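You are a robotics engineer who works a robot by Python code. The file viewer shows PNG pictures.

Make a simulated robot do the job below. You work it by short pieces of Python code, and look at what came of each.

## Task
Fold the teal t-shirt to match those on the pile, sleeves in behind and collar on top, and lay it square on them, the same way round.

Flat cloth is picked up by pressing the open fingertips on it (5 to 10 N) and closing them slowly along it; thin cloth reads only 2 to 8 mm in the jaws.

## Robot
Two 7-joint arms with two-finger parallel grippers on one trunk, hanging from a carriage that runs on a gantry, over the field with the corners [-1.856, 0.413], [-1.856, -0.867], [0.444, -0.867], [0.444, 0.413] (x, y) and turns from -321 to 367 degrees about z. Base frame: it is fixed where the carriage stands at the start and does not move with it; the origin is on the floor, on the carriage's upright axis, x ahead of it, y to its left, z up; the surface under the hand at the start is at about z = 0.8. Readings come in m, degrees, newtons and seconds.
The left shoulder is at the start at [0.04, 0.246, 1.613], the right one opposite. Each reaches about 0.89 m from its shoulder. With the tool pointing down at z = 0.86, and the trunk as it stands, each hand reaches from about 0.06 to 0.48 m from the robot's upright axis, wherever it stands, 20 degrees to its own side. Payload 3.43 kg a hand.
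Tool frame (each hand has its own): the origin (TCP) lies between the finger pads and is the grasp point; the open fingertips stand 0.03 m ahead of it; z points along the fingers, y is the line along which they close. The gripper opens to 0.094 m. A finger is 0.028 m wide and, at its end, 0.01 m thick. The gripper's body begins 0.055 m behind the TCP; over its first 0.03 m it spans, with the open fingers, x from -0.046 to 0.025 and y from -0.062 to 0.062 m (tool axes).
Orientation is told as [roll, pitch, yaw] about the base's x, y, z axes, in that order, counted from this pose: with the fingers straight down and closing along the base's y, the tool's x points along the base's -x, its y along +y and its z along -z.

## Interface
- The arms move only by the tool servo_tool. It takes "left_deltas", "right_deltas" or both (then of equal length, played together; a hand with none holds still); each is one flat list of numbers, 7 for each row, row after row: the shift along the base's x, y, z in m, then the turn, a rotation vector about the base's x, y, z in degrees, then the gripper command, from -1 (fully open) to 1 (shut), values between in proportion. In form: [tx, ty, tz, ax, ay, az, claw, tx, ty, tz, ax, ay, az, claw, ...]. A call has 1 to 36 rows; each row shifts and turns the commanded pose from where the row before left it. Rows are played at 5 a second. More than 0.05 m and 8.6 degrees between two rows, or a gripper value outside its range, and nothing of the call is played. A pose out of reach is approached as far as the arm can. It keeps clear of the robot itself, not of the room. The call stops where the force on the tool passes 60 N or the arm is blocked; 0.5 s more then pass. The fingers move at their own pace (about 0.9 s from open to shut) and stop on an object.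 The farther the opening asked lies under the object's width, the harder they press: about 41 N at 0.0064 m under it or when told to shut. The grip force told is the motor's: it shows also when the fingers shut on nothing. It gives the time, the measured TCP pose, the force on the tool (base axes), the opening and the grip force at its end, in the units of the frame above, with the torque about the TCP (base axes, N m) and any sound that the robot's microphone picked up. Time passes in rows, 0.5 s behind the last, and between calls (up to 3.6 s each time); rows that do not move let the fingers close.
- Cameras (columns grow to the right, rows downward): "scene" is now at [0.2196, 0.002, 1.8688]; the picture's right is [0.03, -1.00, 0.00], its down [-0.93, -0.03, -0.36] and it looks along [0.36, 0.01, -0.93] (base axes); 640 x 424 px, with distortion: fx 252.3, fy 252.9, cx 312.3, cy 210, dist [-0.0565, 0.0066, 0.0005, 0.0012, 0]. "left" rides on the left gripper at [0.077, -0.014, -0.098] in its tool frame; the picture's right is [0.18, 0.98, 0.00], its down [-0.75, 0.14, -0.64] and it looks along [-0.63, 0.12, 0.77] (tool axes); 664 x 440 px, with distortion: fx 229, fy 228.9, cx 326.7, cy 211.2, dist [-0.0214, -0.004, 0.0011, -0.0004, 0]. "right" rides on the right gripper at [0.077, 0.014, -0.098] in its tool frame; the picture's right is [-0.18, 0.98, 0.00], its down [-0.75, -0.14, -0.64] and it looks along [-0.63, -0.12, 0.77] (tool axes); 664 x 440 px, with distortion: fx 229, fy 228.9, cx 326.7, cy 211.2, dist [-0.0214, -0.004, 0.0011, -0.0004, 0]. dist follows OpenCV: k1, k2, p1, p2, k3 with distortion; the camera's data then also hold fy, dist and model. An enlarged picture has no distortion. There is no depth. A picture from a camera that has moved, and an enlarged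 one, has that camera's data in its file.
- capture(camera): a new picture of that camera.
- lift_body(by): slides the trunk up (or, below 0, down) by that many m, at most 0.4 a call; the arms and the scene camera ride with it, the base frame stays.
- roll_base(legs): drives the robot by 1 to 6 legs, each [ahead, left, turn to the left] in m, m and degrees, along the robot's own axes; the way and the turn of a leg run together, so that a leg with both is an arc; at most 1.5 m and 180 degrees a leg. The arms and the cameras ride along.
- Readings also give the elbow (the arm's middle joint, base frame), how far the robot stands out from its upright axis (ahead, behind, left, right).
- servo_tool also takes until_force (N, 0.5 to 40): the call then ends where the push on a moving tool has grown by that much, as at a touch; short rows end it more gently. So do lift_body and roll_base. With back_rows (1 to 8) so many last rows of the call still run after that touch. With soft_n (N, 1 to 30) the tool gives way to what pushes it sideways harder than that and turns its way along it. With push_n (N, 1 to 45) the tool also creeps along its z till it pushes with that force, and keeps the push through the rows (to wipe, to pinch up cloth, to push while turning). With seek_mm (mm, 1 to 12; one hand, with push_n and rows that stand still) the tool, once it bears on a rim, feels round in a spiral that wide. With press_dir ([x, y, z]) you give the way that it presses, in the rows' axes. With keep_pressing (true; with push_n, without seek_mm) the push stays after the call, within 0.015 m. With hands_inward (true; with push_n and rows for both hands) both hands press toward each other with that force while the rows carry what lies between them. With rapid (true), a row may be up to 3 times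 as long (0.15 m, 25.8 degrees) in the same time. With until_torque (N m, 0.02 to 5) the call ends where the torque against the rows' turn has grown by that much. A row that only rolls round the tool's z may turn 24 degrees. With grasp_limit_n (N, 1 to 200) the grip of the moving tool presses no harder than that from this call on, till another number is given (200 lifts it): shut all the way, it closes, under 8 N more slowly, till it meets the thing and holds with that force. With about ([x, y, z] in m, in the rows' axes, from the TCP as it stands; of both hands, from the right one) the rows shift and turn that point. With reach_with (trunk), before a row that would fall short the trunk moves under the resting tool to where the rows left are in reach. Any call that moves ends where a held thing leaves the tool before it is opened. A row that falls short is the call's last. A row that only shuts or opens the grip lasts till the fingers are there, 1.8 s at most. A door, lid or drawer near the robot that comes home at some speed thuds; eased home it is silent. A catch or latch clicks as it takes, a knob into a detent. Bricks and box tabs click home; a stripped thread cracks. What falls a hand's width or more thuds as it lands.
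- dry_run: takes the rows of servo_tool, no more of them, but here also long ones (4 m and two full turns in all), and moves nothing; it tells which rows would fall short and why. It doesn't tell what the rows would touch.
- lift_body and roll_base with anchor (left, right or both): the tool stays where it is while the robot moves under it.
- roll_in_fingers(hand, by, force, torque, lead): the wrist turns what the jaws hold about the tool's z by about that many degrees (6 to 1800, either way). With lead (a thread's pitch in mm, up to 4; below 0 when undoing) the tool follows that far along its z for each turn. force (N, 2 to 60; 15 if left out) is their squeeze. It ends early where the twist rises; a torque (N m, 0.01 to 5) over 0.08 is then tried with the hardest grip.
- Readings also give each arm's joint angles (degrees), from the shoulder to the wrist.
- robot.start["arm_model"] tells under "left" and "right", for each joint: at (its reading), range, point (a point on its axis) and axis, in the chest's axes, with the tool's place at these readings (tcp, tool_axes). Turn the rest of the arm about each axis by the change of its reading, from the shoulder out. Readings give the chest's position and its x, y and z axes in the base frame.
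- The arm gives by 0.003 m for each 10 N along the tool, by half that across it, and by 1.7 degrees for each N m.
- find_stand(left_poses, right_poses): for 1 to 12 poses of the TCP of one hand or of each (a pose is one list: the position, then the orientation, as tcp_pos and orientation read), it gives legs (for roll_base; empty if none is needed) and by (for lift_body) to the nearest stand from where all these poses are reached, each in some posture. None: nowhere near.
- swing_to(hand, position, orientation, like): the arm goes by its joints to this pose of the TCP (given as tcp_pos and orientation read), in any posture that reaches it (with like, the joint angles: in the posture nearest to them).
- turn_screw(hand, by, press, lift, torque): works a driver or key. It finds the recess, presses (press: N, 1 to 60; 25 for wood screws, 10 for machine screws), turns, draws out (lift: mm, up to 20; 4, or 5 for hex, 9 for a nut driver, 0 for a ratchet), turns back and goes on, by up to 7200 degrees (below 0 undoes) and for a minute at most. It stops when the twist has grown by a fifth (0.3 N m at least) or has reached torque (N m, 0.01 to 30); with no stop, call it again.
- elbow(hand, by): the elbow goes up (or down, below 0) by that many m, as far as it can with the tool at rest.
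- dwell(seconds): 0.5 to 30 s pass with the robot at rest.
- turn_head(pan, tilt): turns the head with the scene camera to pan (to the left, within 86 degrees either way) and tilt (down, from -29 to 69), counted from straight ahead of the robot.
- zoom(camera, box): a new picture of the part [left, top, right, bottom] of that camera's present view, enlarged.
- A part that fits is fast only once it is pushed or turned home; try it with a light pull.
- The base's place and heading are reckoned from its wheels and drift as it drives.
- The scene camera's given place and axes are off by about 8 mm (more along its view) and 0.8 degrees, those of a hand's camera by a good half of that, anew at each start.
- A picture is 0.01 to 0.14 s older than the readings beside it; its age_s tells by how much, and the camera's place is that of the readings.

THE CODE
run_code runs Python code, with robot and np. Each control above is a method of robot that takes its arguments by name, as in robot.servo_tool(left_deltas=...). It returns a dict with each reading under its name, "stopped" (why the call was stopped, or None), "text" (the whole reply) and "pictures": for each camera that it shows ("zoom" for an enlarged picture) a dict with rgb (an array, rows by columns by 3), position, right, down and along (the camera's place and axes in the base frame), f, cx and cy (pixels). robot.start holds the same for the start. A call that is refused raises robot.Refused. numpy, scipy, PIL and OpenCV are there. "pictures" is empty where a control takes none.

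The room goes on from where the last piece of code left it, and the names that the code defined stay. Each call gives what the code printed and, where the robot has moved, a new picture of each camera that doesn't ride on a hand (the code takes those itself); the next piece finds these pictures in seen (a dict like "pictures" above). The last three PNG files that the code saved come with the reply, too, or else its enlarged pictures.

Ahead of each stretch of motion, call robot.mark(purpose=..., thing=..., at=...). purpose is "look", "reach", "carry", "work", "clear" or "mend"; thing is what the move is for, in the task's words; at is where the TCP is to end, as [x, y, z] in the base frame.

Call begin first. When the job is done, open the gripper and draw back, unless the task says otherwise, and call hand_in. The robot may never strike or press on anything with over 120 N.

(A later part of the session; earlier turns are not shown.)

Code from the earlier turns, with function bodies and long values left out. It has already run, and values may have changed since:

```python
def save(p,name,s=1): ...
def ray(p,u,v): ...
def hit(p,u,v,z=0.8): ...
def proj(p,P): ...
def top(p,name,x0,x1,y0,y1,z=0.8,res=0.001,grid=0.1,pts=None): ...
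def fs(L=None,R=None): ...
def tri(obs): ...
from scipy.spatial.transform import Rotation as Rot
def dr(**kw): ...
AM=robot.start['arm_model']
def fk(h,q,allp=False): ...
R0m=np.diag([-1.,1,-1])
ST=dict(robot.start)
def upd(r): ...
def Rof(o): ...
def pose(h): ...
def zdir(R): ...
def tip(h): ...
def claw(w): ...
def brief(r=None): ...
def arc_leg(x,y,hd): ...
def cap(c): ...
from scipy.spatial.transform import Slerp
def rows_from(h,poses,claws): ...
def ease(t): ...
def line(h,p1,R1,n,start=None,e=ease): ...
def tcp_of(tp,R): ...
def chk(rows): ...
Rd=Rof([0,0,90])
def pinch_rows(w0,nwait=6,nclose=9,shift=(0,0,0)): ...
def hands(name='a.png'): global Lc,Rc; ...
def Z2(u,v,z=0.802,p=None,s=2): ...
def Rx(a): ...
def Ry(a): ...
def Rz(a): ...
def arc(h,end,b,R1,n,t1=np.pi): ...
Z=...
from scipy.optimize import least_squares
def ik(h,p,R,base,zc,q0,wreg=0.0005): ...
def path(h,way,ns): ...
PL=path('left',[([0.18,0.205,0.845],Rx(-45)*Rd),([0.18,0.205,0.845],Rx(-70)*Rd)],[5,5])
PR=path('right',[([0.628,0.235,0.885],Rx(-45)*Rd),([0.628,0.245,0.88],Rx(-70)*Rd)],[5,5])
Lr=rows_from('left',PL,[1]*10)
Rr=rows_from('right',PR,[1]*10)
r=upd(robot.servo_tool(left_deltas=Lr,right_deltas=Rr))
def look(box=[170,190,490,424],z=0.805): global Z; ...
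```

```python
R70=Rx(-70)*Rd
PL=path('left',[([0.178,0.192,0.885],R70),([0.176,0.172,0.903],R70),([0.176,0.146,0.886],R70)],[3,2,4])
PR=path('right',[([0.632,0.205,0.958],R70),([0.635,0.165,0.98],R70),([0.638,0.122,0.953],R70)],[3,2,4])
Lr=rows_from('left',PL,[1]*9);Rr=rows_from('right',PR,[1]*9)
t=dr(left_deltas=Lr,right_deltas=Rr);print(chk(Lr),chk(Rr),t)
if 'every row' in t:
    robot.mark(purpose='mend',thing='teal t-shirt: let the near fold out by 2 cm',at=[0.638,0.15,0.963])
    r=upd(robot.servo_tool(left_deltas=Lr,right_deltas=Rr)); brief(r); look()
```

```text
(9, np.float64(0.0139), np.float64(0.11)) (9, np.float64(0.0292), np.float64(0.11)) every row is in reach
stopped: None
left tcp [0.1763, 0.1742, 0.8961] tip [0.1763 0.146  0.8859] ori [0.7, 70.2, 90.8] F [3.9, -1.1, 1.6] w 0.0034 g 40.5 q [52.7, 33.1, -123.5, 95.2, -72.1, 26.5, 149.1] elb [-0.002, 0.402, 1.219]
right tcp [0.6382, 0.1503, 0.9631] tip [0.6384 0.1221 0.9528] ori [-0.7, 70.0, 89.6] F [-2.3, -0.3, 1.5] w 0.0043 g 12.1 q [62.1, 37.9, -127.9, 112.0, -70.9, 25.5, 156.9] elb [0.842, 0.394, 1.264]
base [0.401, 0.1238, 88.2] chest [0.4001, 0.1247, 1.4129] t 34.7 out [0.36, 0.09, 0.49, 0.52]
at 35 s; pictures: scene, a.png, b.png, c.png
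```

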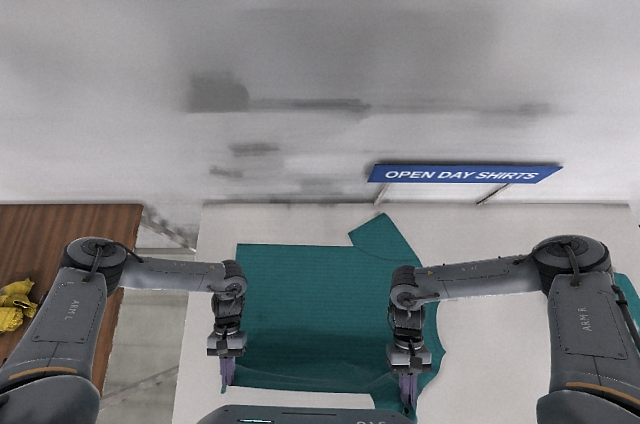

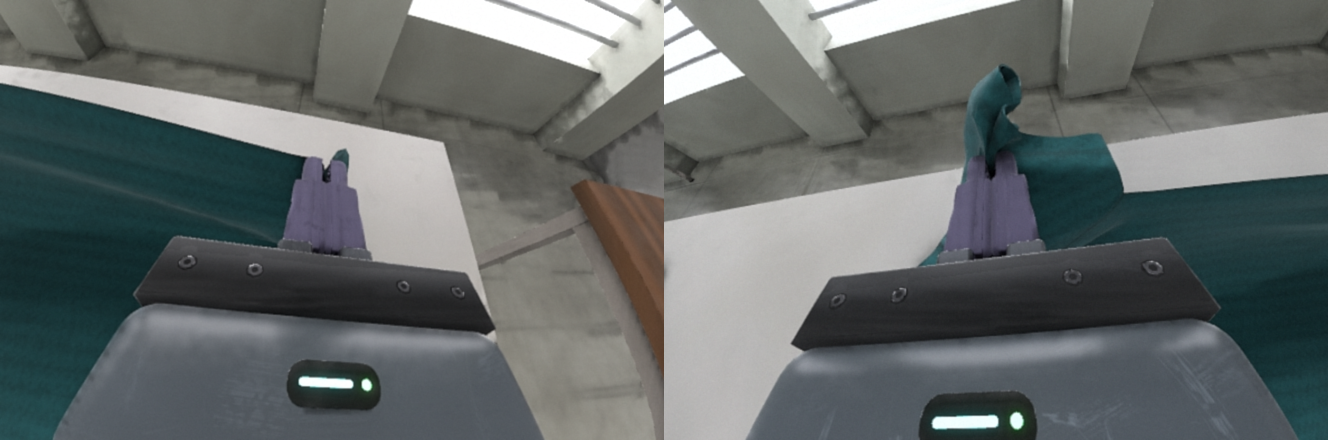

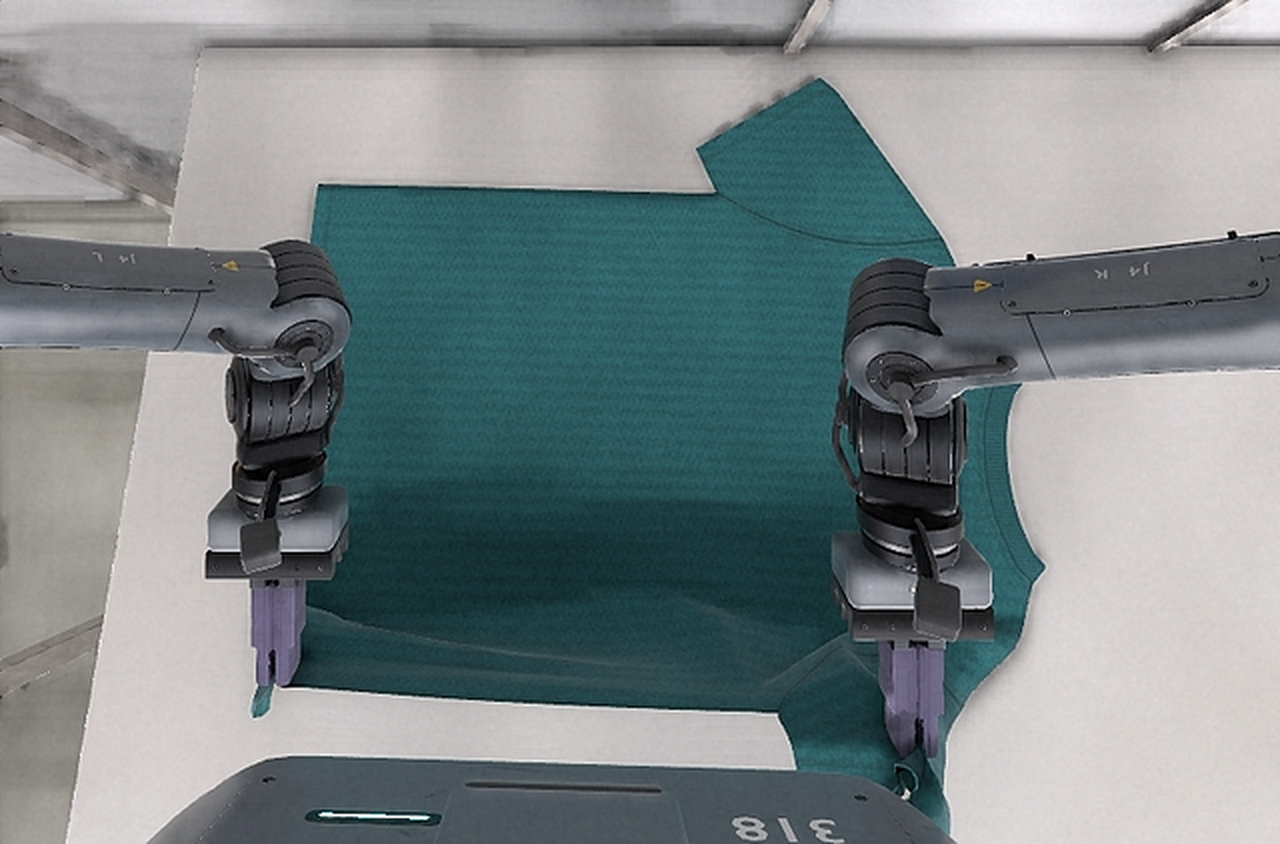

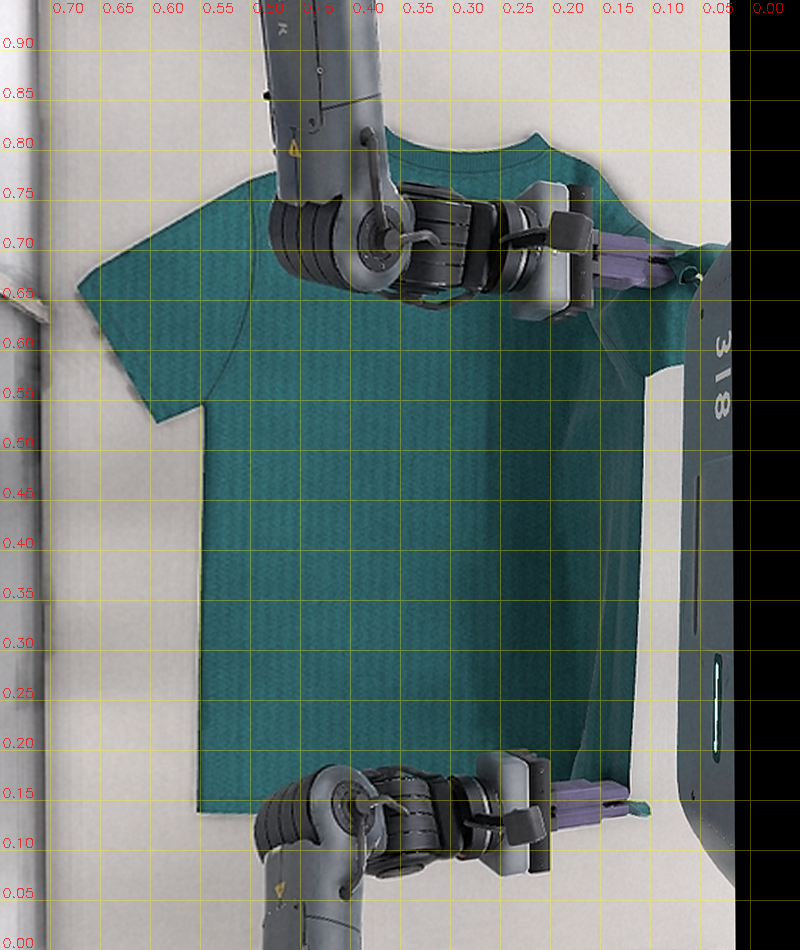

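```python
def qarc(h,end,R1,n):
    # quarter ellipse from the top down to the end
    p0=tip(h); _,Ra=pose(h); sl=Slerp([0,1],Rot.concatenate([Ra,R1])); end=np.array(end,float); out=[]
    for i in range(1,n+1):
        s=ease(i/n); t=s*np.pi/2; u=0.7*np.sin(t)+0.3*s; v=0.7*(1-np.cos(t))+0.3*s
        p=np.r_[p0[:2]+(end[:2]-p0[:2])*u,p0[2]+(end[2]-p0[2])*v]; Q=sl(min(s,1)); out.append((tcp_of(p,Q),Q))
    return out
n=10
Lr=rows_from('left',qarc('left',[0.177,0.214,0.845],R70,n),[1]*n);Rr=rows_from('right',qarc('right',[0.634,0.262,0.858],R70,n),[1]*n)
t=dr(left_deltas=Lr,right_deltas=Rr);print(chk(Lr),chk(Rr),t)
if 'every row' in t:
    robot.mark(purpose='work',thing='teal t-shirt: fold the near side and sleeve in',at=[0.634,0.29,0.868])
    r=upd(robot.servo_tool(left_deltas=Lr,right_deltas=Rr)); brief(r); look()
```

```text
(10, np.float64(0.0112), np.float64(0.04)) (10, np.float64(0.0237), np.float64(0.04)) every row is in reach
stopped: None
left tcp [0.1777, 0.2423, 0.8553] tip [0.1775 0.2141 0.8451] ori [0.4, 70.2, 90.0] F [2.4, -0.1, 1.3] w 0.0034 g 40.7 q [54.1, 22.3, -127.7, 74.8, -75.7, 36.9, 137.2] elb [0.056, 0.424, 1.208]
right tcp [0.6338, 0.2905, 0.8681] tip [0.6338 0.2624 0.8577] ori [0.9, 69.7, 91.0] F [-2.4, -2.7, 1.1] w 0.0043 g 12.3 q [61.2, 14.8, -136.7, 68.1, -76.7, 47.4, 131.0] elb [0.72, 0.437, 1.232]
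base [0.401, 0.1238, 88.2] chest [0.4003, 0.1246, 1.4124] t 37.7 out [0.45, 0.09, 0.44, 0.4]
at 38 s; pictures: scene, a.png, b.png, c.png
```

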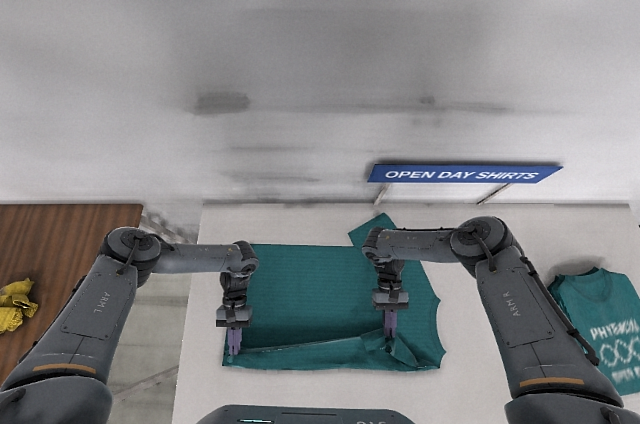

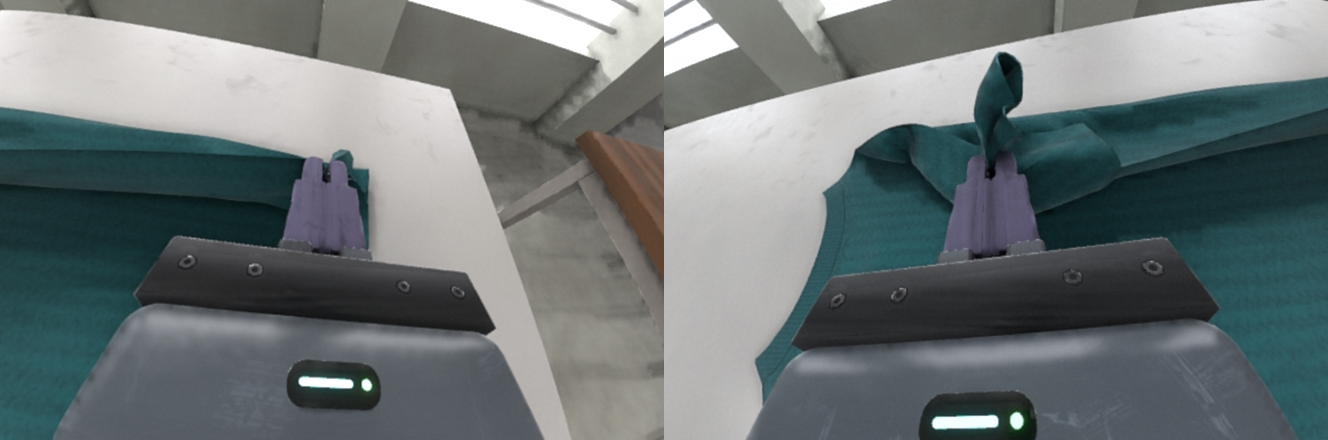

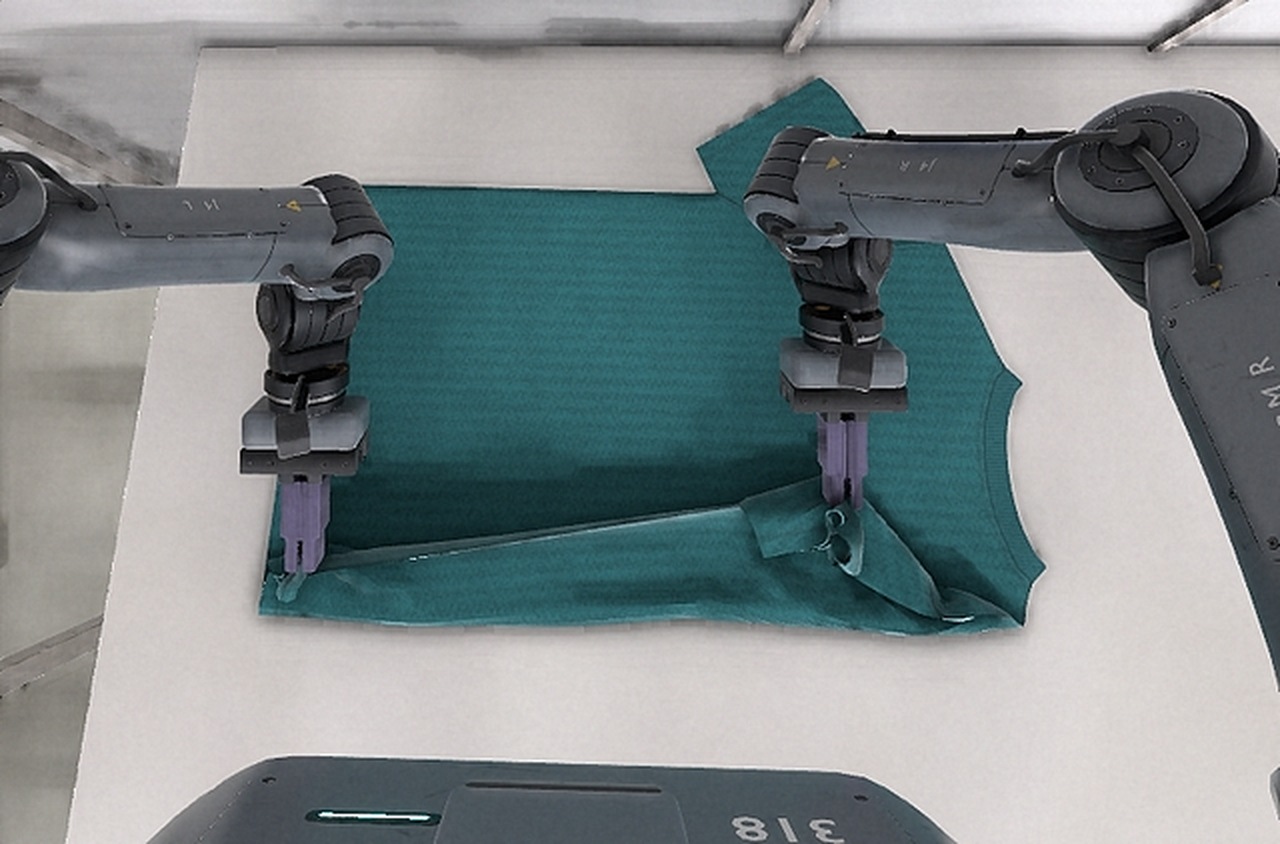

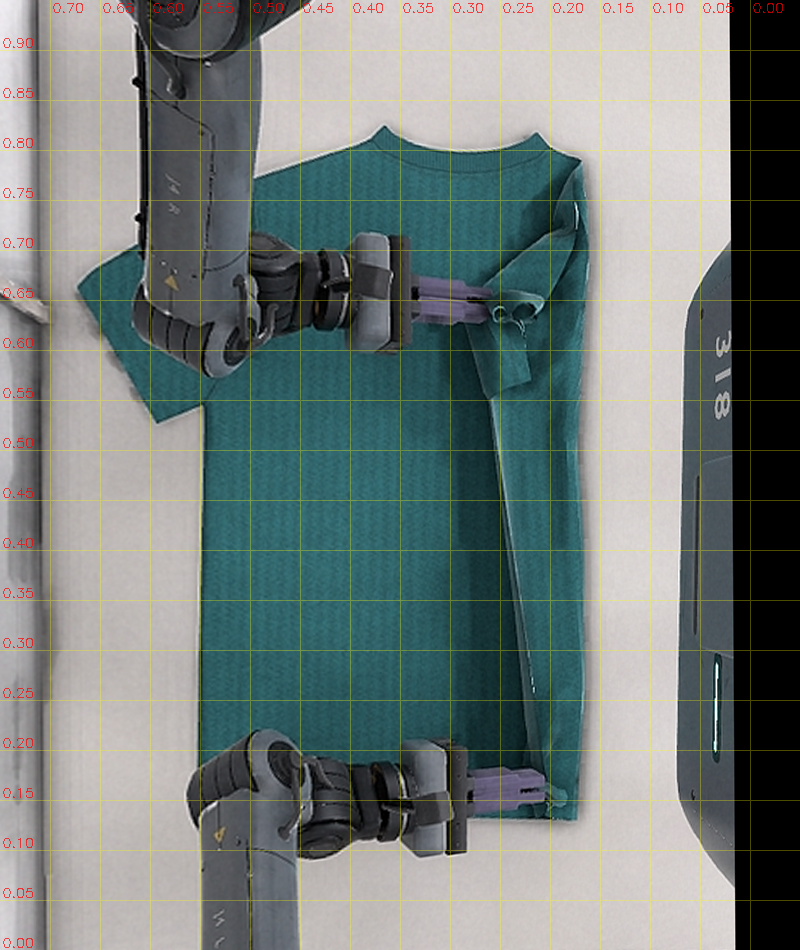

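```python
PL=path('left',[([0.175,0.220,0.840],R70),([0.172,0.222,0.840],R70),([0.172,0.30,0.90],Rx(-45)*Rd)],[2,3,5])
PR=path('right',[([0.638,0.280,0.850],R70),([0.638,0.284,0.850],R70),([0.635,0.38,0.91],Rx(-45)*Rd)],[2,3,5])
cl=[1,1,claw(0.03),claw(0.05),claw(0.05)]+[claw(0.05)]*5
Lr=rows_from('left',PL,cl);Rr=rows_from('right',PR,cl)
t=dr(left_deltas=Lr,right_deltas=Rr);print(chk(Lr),chk(Rr),t)
if 'every row' in t:
    robot.mark(purpose='clear',thing='teal t-shirt: near side folded',at=[0.635,0.40,0.93])
    r=upd(robot.servo_tool(left_deltas=Lr,right_deltas=Rr)); print(r['text'][-300:]); brief(r); look()
```

```text
(10, np.float64(0.0205), np.float64(5.0)) (10, np.float64(0.0232), np.float64(5.0)) every row is in reach
l's z of: [30.0, -320.0]
trunk travel left (down, up): [-0.566, 0.215]
robot x, y, heading: [0.401, 0.1238, 88.2]
stands out: [0.51, 0.09, 0.52, 0.47]
chest position: [0.4001, 0.1244, 1.413]
chest axes: [[0.026, 0.9997, -0.0002], [-0.9997, 0.026, 0.0], [0.0, 0.0002, 1.0]]
head pan, tilt: [1.8, 68.8]
stopped: None
left tcp [0.1709, 0.3208, 0.921] tip [0.1709 0.2996 0.8998] ori [-0.3, 44.9, 89.7] F [0.8, 0.0, 1.5] w 0.05 g 0.1 q [69.1, 39.6, -119.7, 103.4, -71.2, 15.1, 152.4] elb [-0.033, 0.43, 1.299]
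right tcp [0.6344, 0.4006, 0.9318] tip [0.6344 0.3793 0.9107] ori [-0.3, 45.2, 89.6] F [-1.2, -1.2, 0.4] w 0.0499 g 0.0 q [77.9, 27.8, -126.6, 88.2, -72.2, 28.9, 144.6] elb [0.791, 0.455, 1.33]
base [0.401, 0.1238, 88.2] chest [0.4001, 0.1244, 1.413] t 40.6 out [0.51, 0.09, 0.52, 0.47]
at 41 s; pictures: scene, a.png, b.png, c.png
```

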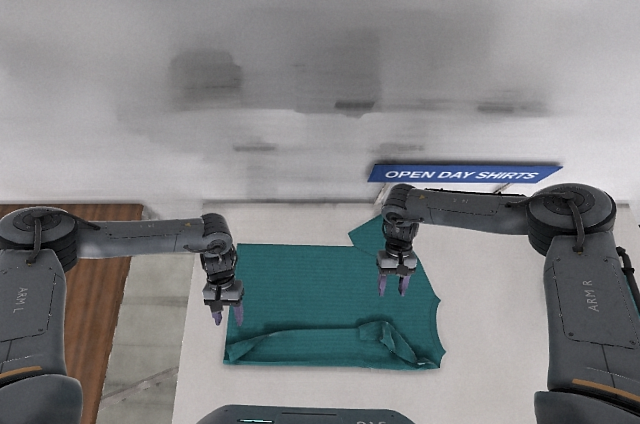

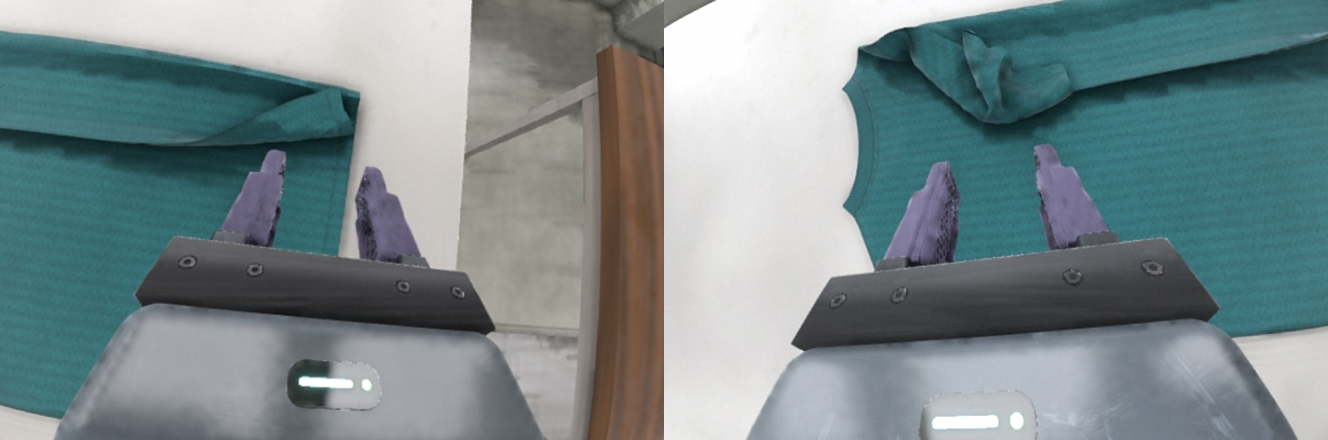

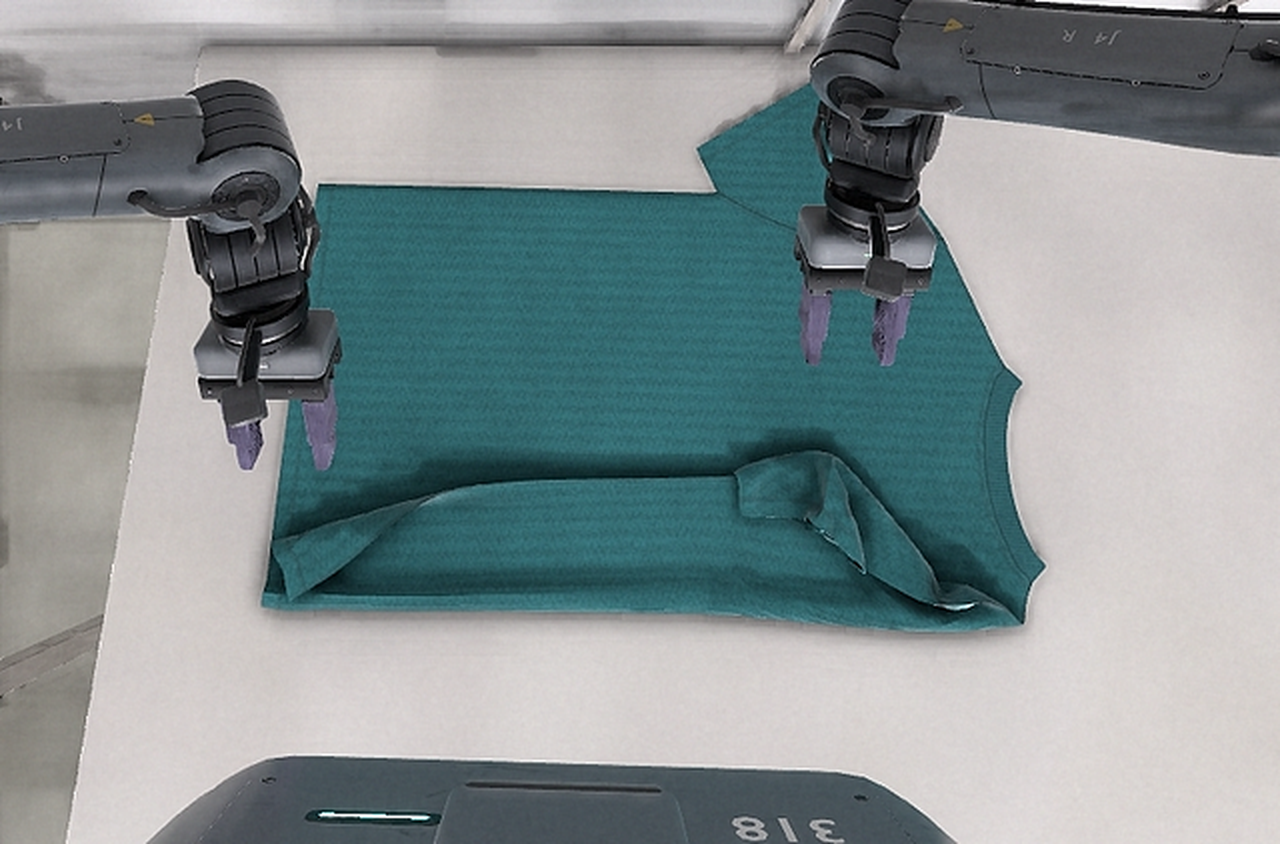

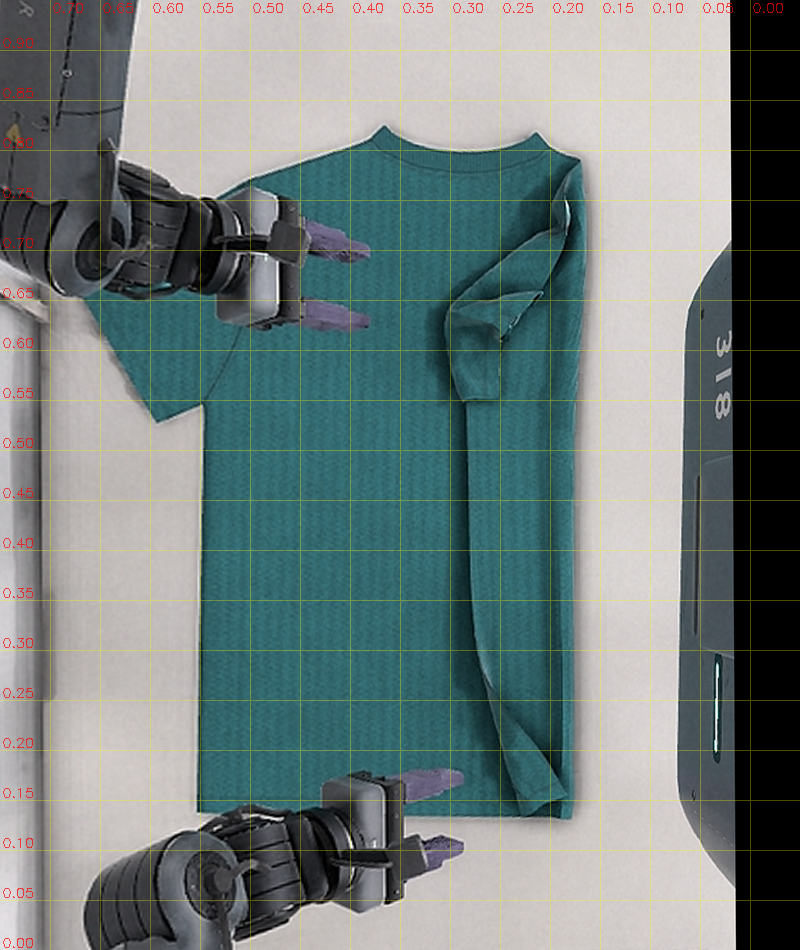

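```python
Za=robot.zoom(camera='right',box=[180,0,430,165])['pictures']['zoom']; save(Za,'a.png',1.5)
Zb=robot.zoom(camera='scene',box=[345,305,455,380])['pictures']['zoom']; save(Zb,'b.png',1.5)
Zc=robot.zoom(camera='left',box=[180,60,380,190])['pictures']['zoom']; save(Zc,'c.png',1.5)
```

```text
at 41 s; pictures: a.png, b.png, c.png
```

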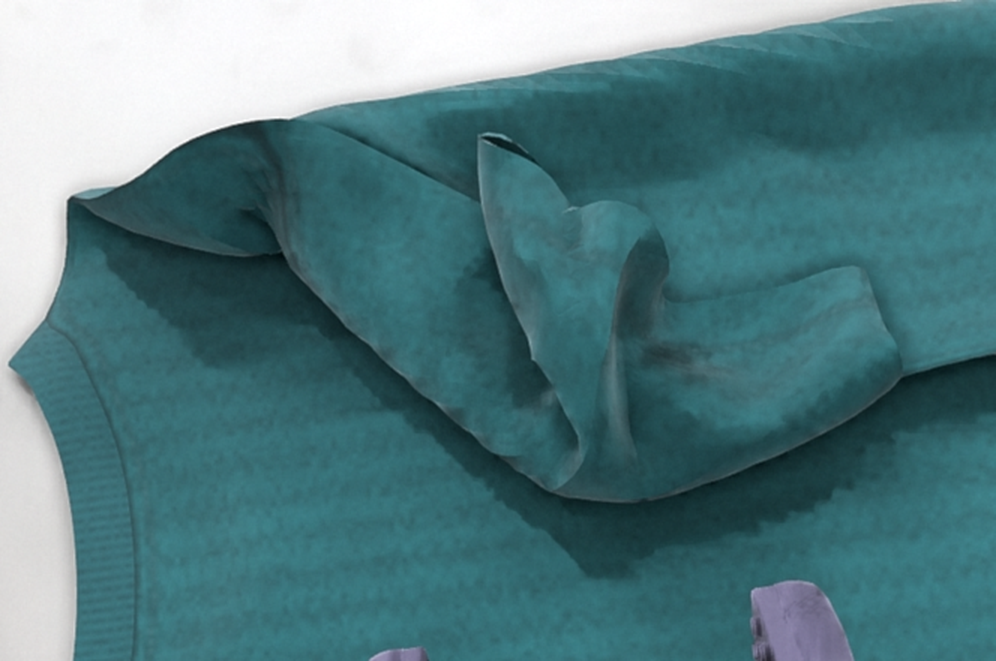

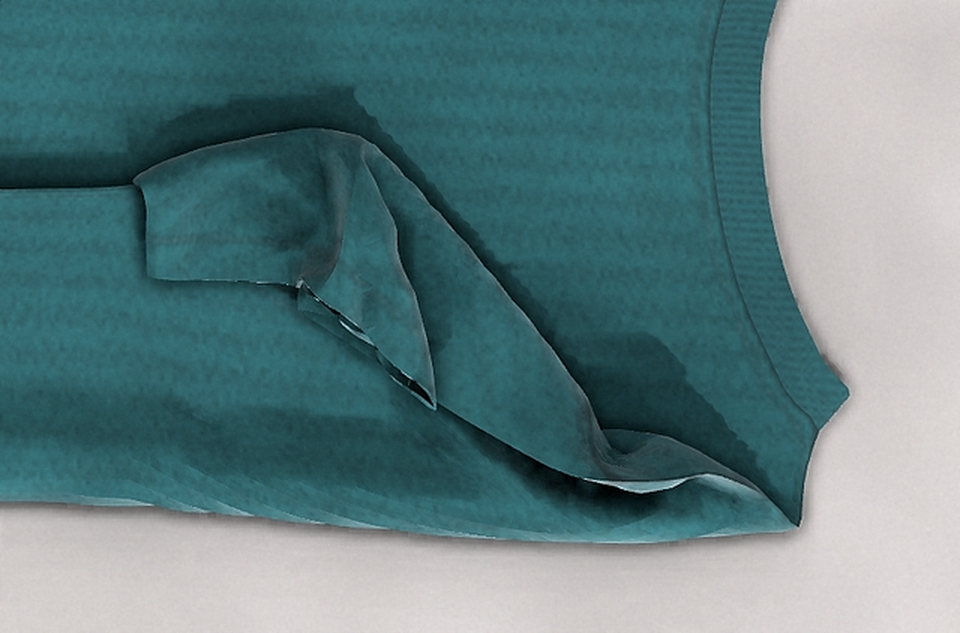

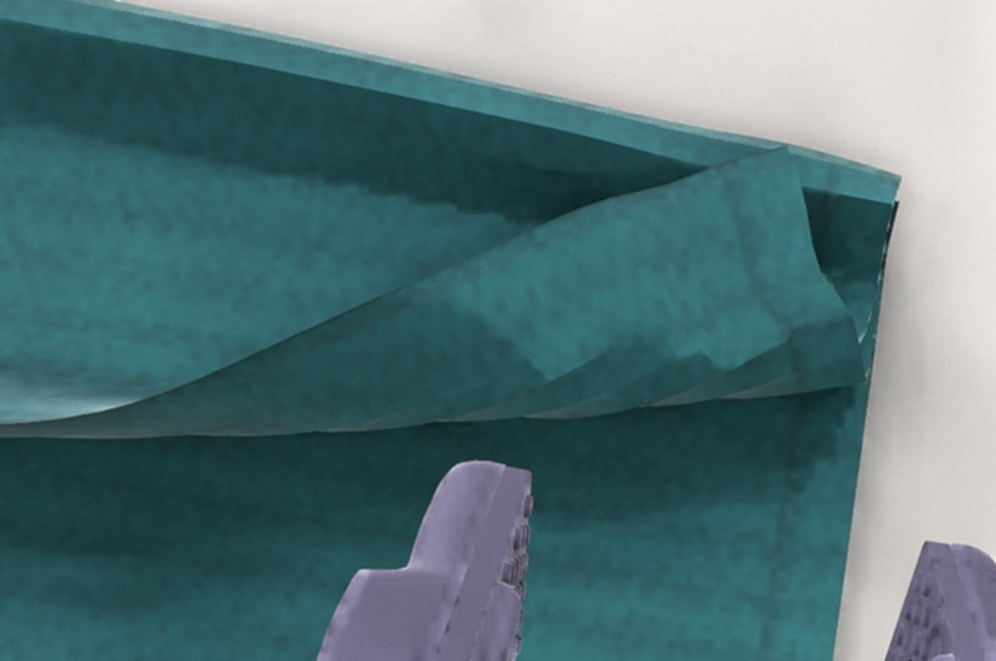

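```python
def T2(pa,a,pb,b,sa=1.5,sb=1.5):
    X,e=tri([(pa,a[0]/sa,a[1]/sa),(pb,b[0]/sb,b[1]/sb)]); return X.round(4),e
print('tip',T2(Za,(480,135),Zb,(436,408)))
print('collar tip (ref)',T2(Za,(10,363),Zb,(849,394)))
print('shoulder corner',T2(Za,(70,198),Zb,(800,526)))
print('low tip',T2(Za,(862,266),Zb,(148,277)))
print('armpit',T2(Za,(902,374),Zb,(134,183)))
print('shoulder pt',T2(Za,(290,120),Zb,(585,480)))
print('cuff bump',T2(Za,(655,222),Zb,(302,283)))
print('nose',T2(Za,(570,490),Zb,(368,143)))
print('hem ear',T2(Zc,(787,147),Z,(288,599),sb=2))
print('hem fold',T2(Zc,(900,180),Z,(262,605),sb=2))
print('hem bend',T2(Zc,(862,345),Z,(274,541),sb=2))
```

```text
tip (array([0.6449, 0.215 , 0.857 ]), [array([2.8, 0.6]), array([2. , 0.5])])
collar tip (ref) (array([0.8103, 0.2147, 0.82  ]), [array([-1.6,  0.6]), array([-1.3,  0.5])])
shoulder corner (array([0.7792, 0.1738, 0.8295]), [array([-2.8,  0.5]), array([-2.3,  0.5])])
low tip (array([0.5501, 0.2518, 0.8274]), [array([5.9, 3.5]), array([4.1, 3.4])])
armpit (array([0.5459, 0.2845, 0.8288]), [array([4.6, 3.3]), array([3., 3.])])
shoulder pt (array([0.6962, 0.1923, 0.8525]), [array([1.1, 0.1]), array([0.8, 0. ])])
cuff bump (array([0.6026, 0.2537, 0.8601]), [array([11.7,  4.1]), array([7.9, 3.7])])
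nose (array([0.6361, 0.3004, 0.8347]), [array([4. , 1.3]), array([2.9, 1.2])])
hem ear (array([0.1645, 0.19  , 0.8332]), [array([ 4.9, -1.8]), array([ 0.9, -0.4])])
hem fold (array([0.138 , 0.1823, 0.8182]), [array([ 3.1, -0.7]), array([ 0.6, -0.2])])
hem bend (array([0.1477, 0.2334, 0.8419]), [array([-1.5,  0.4]), array([-0.3,  0.1])])
at 41 s; pictures: none, as the robot has not moved
```

```python
n=9
def tline(h,tp,R,n,start=None,e=ease):
    p0,Ra=start if start else pose(h); t0=p0+0.03*zdir(Ra); sl=Slerp([0,1],Rot.concatenate([Ra,R])); out=[]
    for i in range(1,n+1):
        s=min(1,e(i/n)); Q=sl(s); out.append((tcp_of(t0+(np.array(tp)-t0)*s,Q),Q))
    return out
Lr=rows_from('left',tline('left',[0.185,0.198,0.855],Rd,n),[claw(0.02)]*n);Rr=rows_from('right',tline('right',[0.645,0.222,0.872],Rd,n),[claw(0.05)]*n)
t=dr(left_deltas=Lr,right_deltas=Rr);print(chk(Lr),chk(Rr),t)
if 'every row' in t:
    robot.mark(purpose='mend',thing='teal t-shirt: lay the doubled sleeve and hem corner flat',at=[0.645,0.222,0.855])
    r=upd(robot.servo_tool(left_deltas=Lr,right_deltas=Rr)); brief(r); hands()
    Za2=robot.zoom(camera='right',box=[200,30,480,215])['pictures']['zoom']; save(Za2,'b.png',1.5)
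    Zc2=robot.zoom(camera='left',box=[190,50,470,235])['pictures']['zoom']; save(Zc2,'c.png',1.5)
```

```text
(9, np.float64(0.0184), np.float64(6.39)) (9, np.float64(0.0259), np.float64(6.44)) every row is in reach
stopped: None
left tcp [0.1846, 0.1985, 0.8856] tip [0.1846 0.1984 0.8556] ori [0.0, 0.1, 89.9] F [0.1, 0.2, 0.1] w 0.02 g 0.1 q [43.4, 55.2, -124.9, 132.0, -30.6, -63.9, 138.9] elb [-0.105, 0.312, 1.245]
right tcp [0.6458, 0.2222, 0.9016] tip [0.6458 0.222  0.8716] ori [0.0, 0.3, 89.8] F [0.1, -0.6, -0.4] w 0.0499 g 0.0 q [48.4, 61.3, -121.0, 134.0, -39.7, -57.4, 139.0] elb [0.935, 0.279, 1.277]
base [0.401, 0.1239, 88.2] chest [0.4002, 0.1247, 1.4131] t 43.0 out [0.26, 0.09, 0.59, 0.6]
at 43 s; pictures: scene, a.png, b.png, c.png
```

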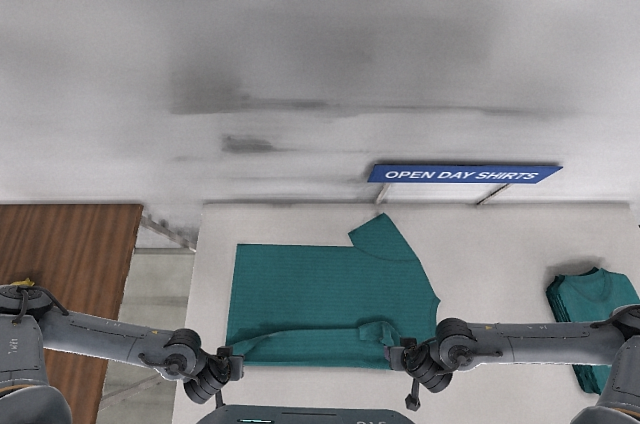

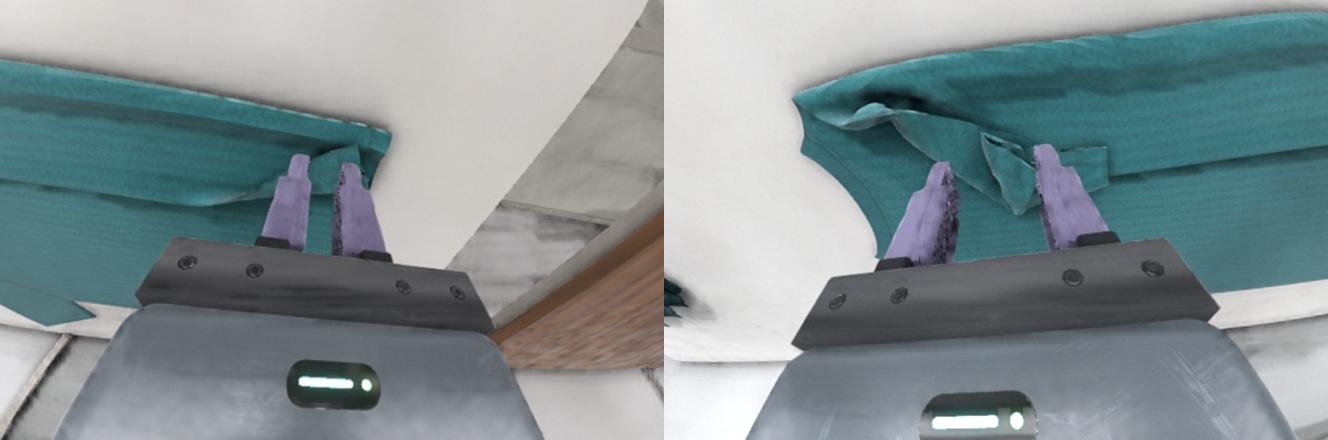

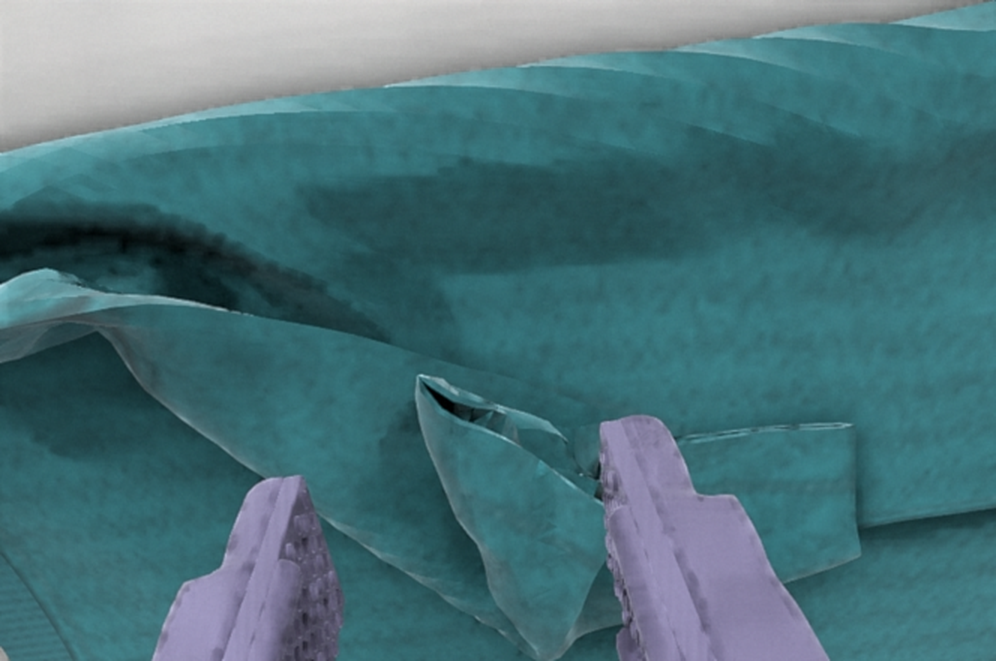

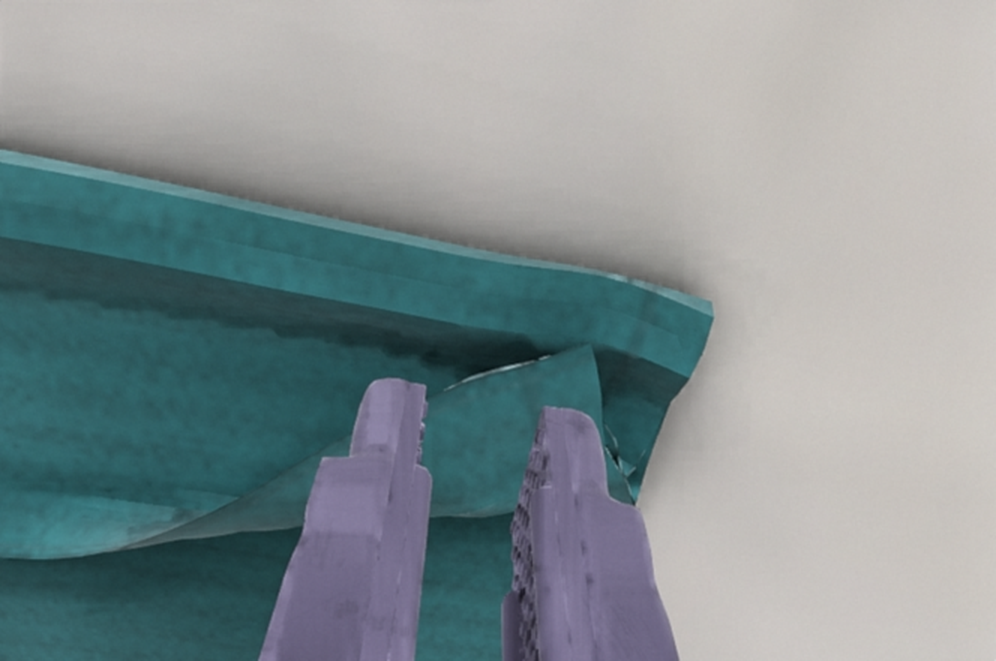

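```python
print('tip',T2(Za,(480,135),Za2,(418,376)), T2(Zb,(436,408),Za2,(418,376)))
print('low tip',T2(Za,(862,266),Za2,(852,425)))
print('armpit',T2(Za,(902,374),Za2,(860,527)))
print('nose',T2(Za,(570,490),Za2,(545,658)))
print('hem ear',T2(Zc,(787,147),Zc2,(591,346)))
print('hem fold top',T2(Zc,(891,203),Zc2,(688,378)),T2(Zc,(900,178),Zc2,(712,318)))
```

```text
tip (array([0.6477, 0.2012, 0.8437]), [array([0., 0.]), array([-0.1,  0. ])]) (array([0.6518, 0.2093, 0.8234]), [array([-3.4,  1.1]), array([-4.8,  3.3])])
low tip (array([0.5492, 0.2424, 0.8171]), [array([-0.3,  0.1]), array([ 0.4, -0. ])])
armpit (array([0.5425, 0.2744, 0.8145]), [array([ 0.8, -0.4]), array([-0.9,  0.1])])
nose (array([0.6346, 0.2951, 0.8263]), [array([ 8.6, -2. ]), array([-8.3,  1.9])])
hem ear (array([0.165 , 0.1856, 0.8256]), [array([ 0.4, -0. ]), array([-0.4, -0. ])])
hem fold top (array([0.1411, 0.1905, 0.8215]), [array([-0.1, -0. ]), array([0.2, 0.1])]) (array([0.1382, 0.1793, 0.8139]), [array([ 0.1, -0. ]), array([-0.1,  0. ])])
at 43 s; pictures: none, as the robot has not moved
```

```python
n=4
PL=tline('left',[0.192,0.184,0.826],Rd,n); PR=tline('right',[0.644,0.217,0.825],Rd,n)
PL+= [PL[-1]]*4; PR+=[PR[-1]]*4
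Lr=rows_from('left',PL,[claw(0.015)]*8); Rr=rows_from('right',PR,[claw(0.05)]*4+[claw(0.03),claw(0.015),1,1])
r=upd(robot.servo_tool(left_deltas=Lr,right_deltas=Rr)); brief(r); hands()
Za2=robot.zoom(camera='right',box=[200,30,480,215])['pictures']['zoom']; save(Za2,'b.png',1.5)
Zc2=robot.zoom(camera='left',box=[190,50,470,235])['pictures']['zoom']; save(Zc2,'c.png',1.5)
```

```text
stopped: None
left tcp [0.1922, 0.1835, 0.8552] tip [0.1922 0.1834 0.8252] ori [0.0, 0.1, 89.9] F [0.2, -0.5, 0.7] w 0.0149 g 0.1 q [38.4, 52.6, -126.0, 126.5, -18.4, -64.0, 129.2] elb [-0.095, 0.304, 1.225]
right tcp [0.6444, 0.217, 0.8549] tip [0.6445 0.2172 0.8249] ori [-0.1, -0.3, 90.4] F [-0.2, -1.1, 0.3] w 0.0032 g 41.0 q [44.3, 58.0, -124.1, 125.8, -25.1, -56.3, 127.2] elb [0.924, 0.279, 1.257]
base [0.401, 0.1238, 88.2] chest [0.4001, 0.1246, 1.4133] t 46.7 out [0.26, 0.09, 0.58, 0.6]
at 47 s; pictures: scene, a.png, b.png, c.png
```

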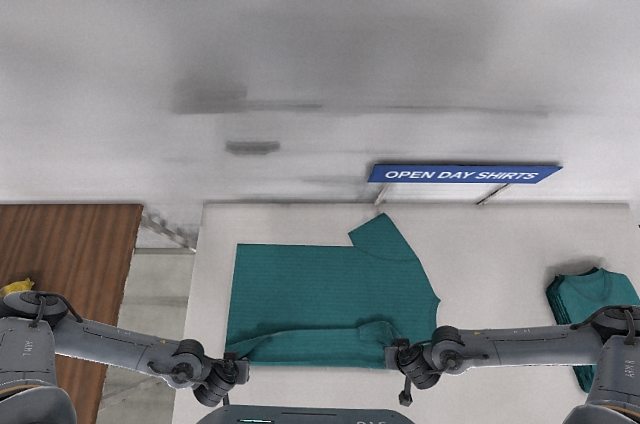

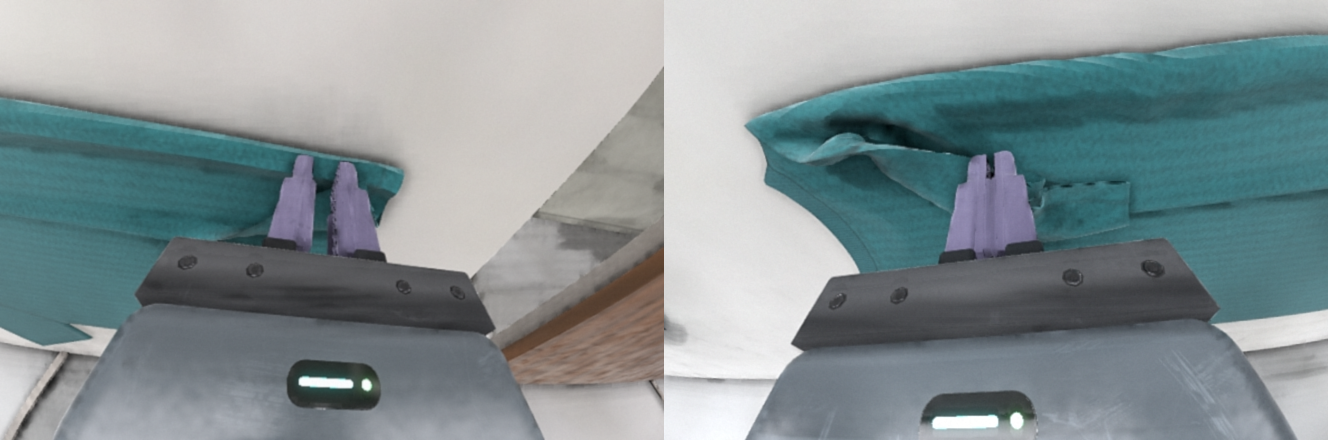

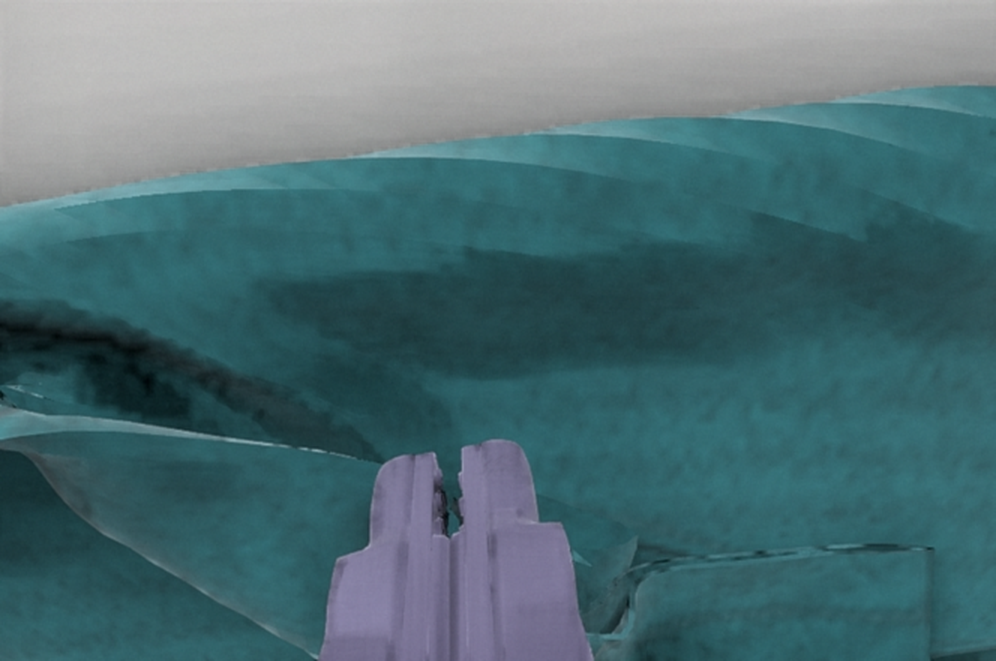

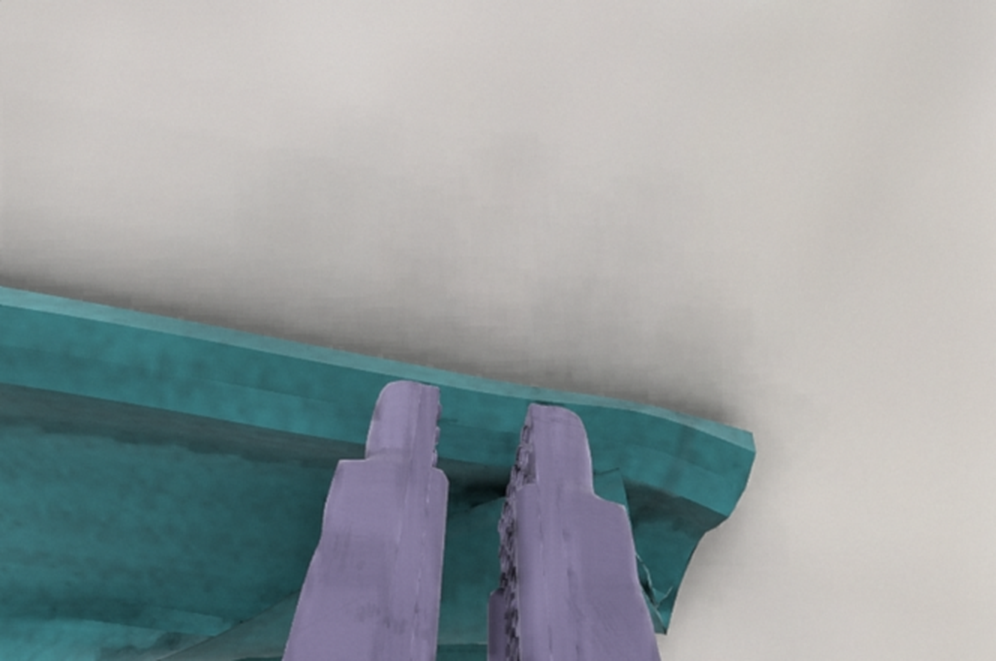

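```python
n=13
PL=path('left',[([0.190,0.205,0.819],Rd),([0.185,0.225,0.811],Rd),([0.172,0.295,0.809],Rd),([0.17,0.33,0.845],Rd)],[3,2,6,2])
PR=arc('right',[0.652,0.352,0.838],0.045,Rx(-50)*Rd,n)
Lr=rows_from('left',PL,[claw(0.015)]*n); Rr=rows_from('right',PR,[1]*n)
t=dr(left_deltas=Lr,right_deltas=Rr);print(chk(Lr),chk(Rr),t)
if 'every row' in t:
    robot.mark(purpose='mend',thing='teal t-shirt: lay the doubled sleeve and hem corner flat',at=[0.652,0.375,0.857])
    r=upd(robot.servo_tool(left_deltas=Lr,right_deltas=Rr)); brief(r); look()
```

```text
(13, np.float64(0.0251), np.float64(0.05)) (13, np.float64(0.0217), np.float64(4.97)) every row is in reach
stopped: None
left tcp [0.1704, 0.3305, 0.8761] tip [0.1705 0.3306 0.8461] ori [-0.1, -0.2, 90.2] F [0.0, -1.1, 2.4] w 0.0149 g 0.0 q [50.5, 55.4, -109.4, 122.7, -51.5, -45.2, 146.6] elb [-0.103, 0.338, 1.267]
right tcp [0.651, 0.3746, 0.8575] tip [0.6511 0.3516 0.8382] ori [-0.5, 50.0, 89.6] F [-1.8, 0.0, 0.4] w 0.0032 g 40.7 q [64.5, 23.6, -124.3, 70.8, -75.8, 27.9, 133.2] elb [0.766, 0.437, 1.259]
base [0.401, 0.1238, 88.2] chest [0.4001, 0.1245, 1.4127] t 50.0 out [0.5, 0.09, 0.58, 0.44]
at 51 s; pictures: scene, a.png, b.png, c.png
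```

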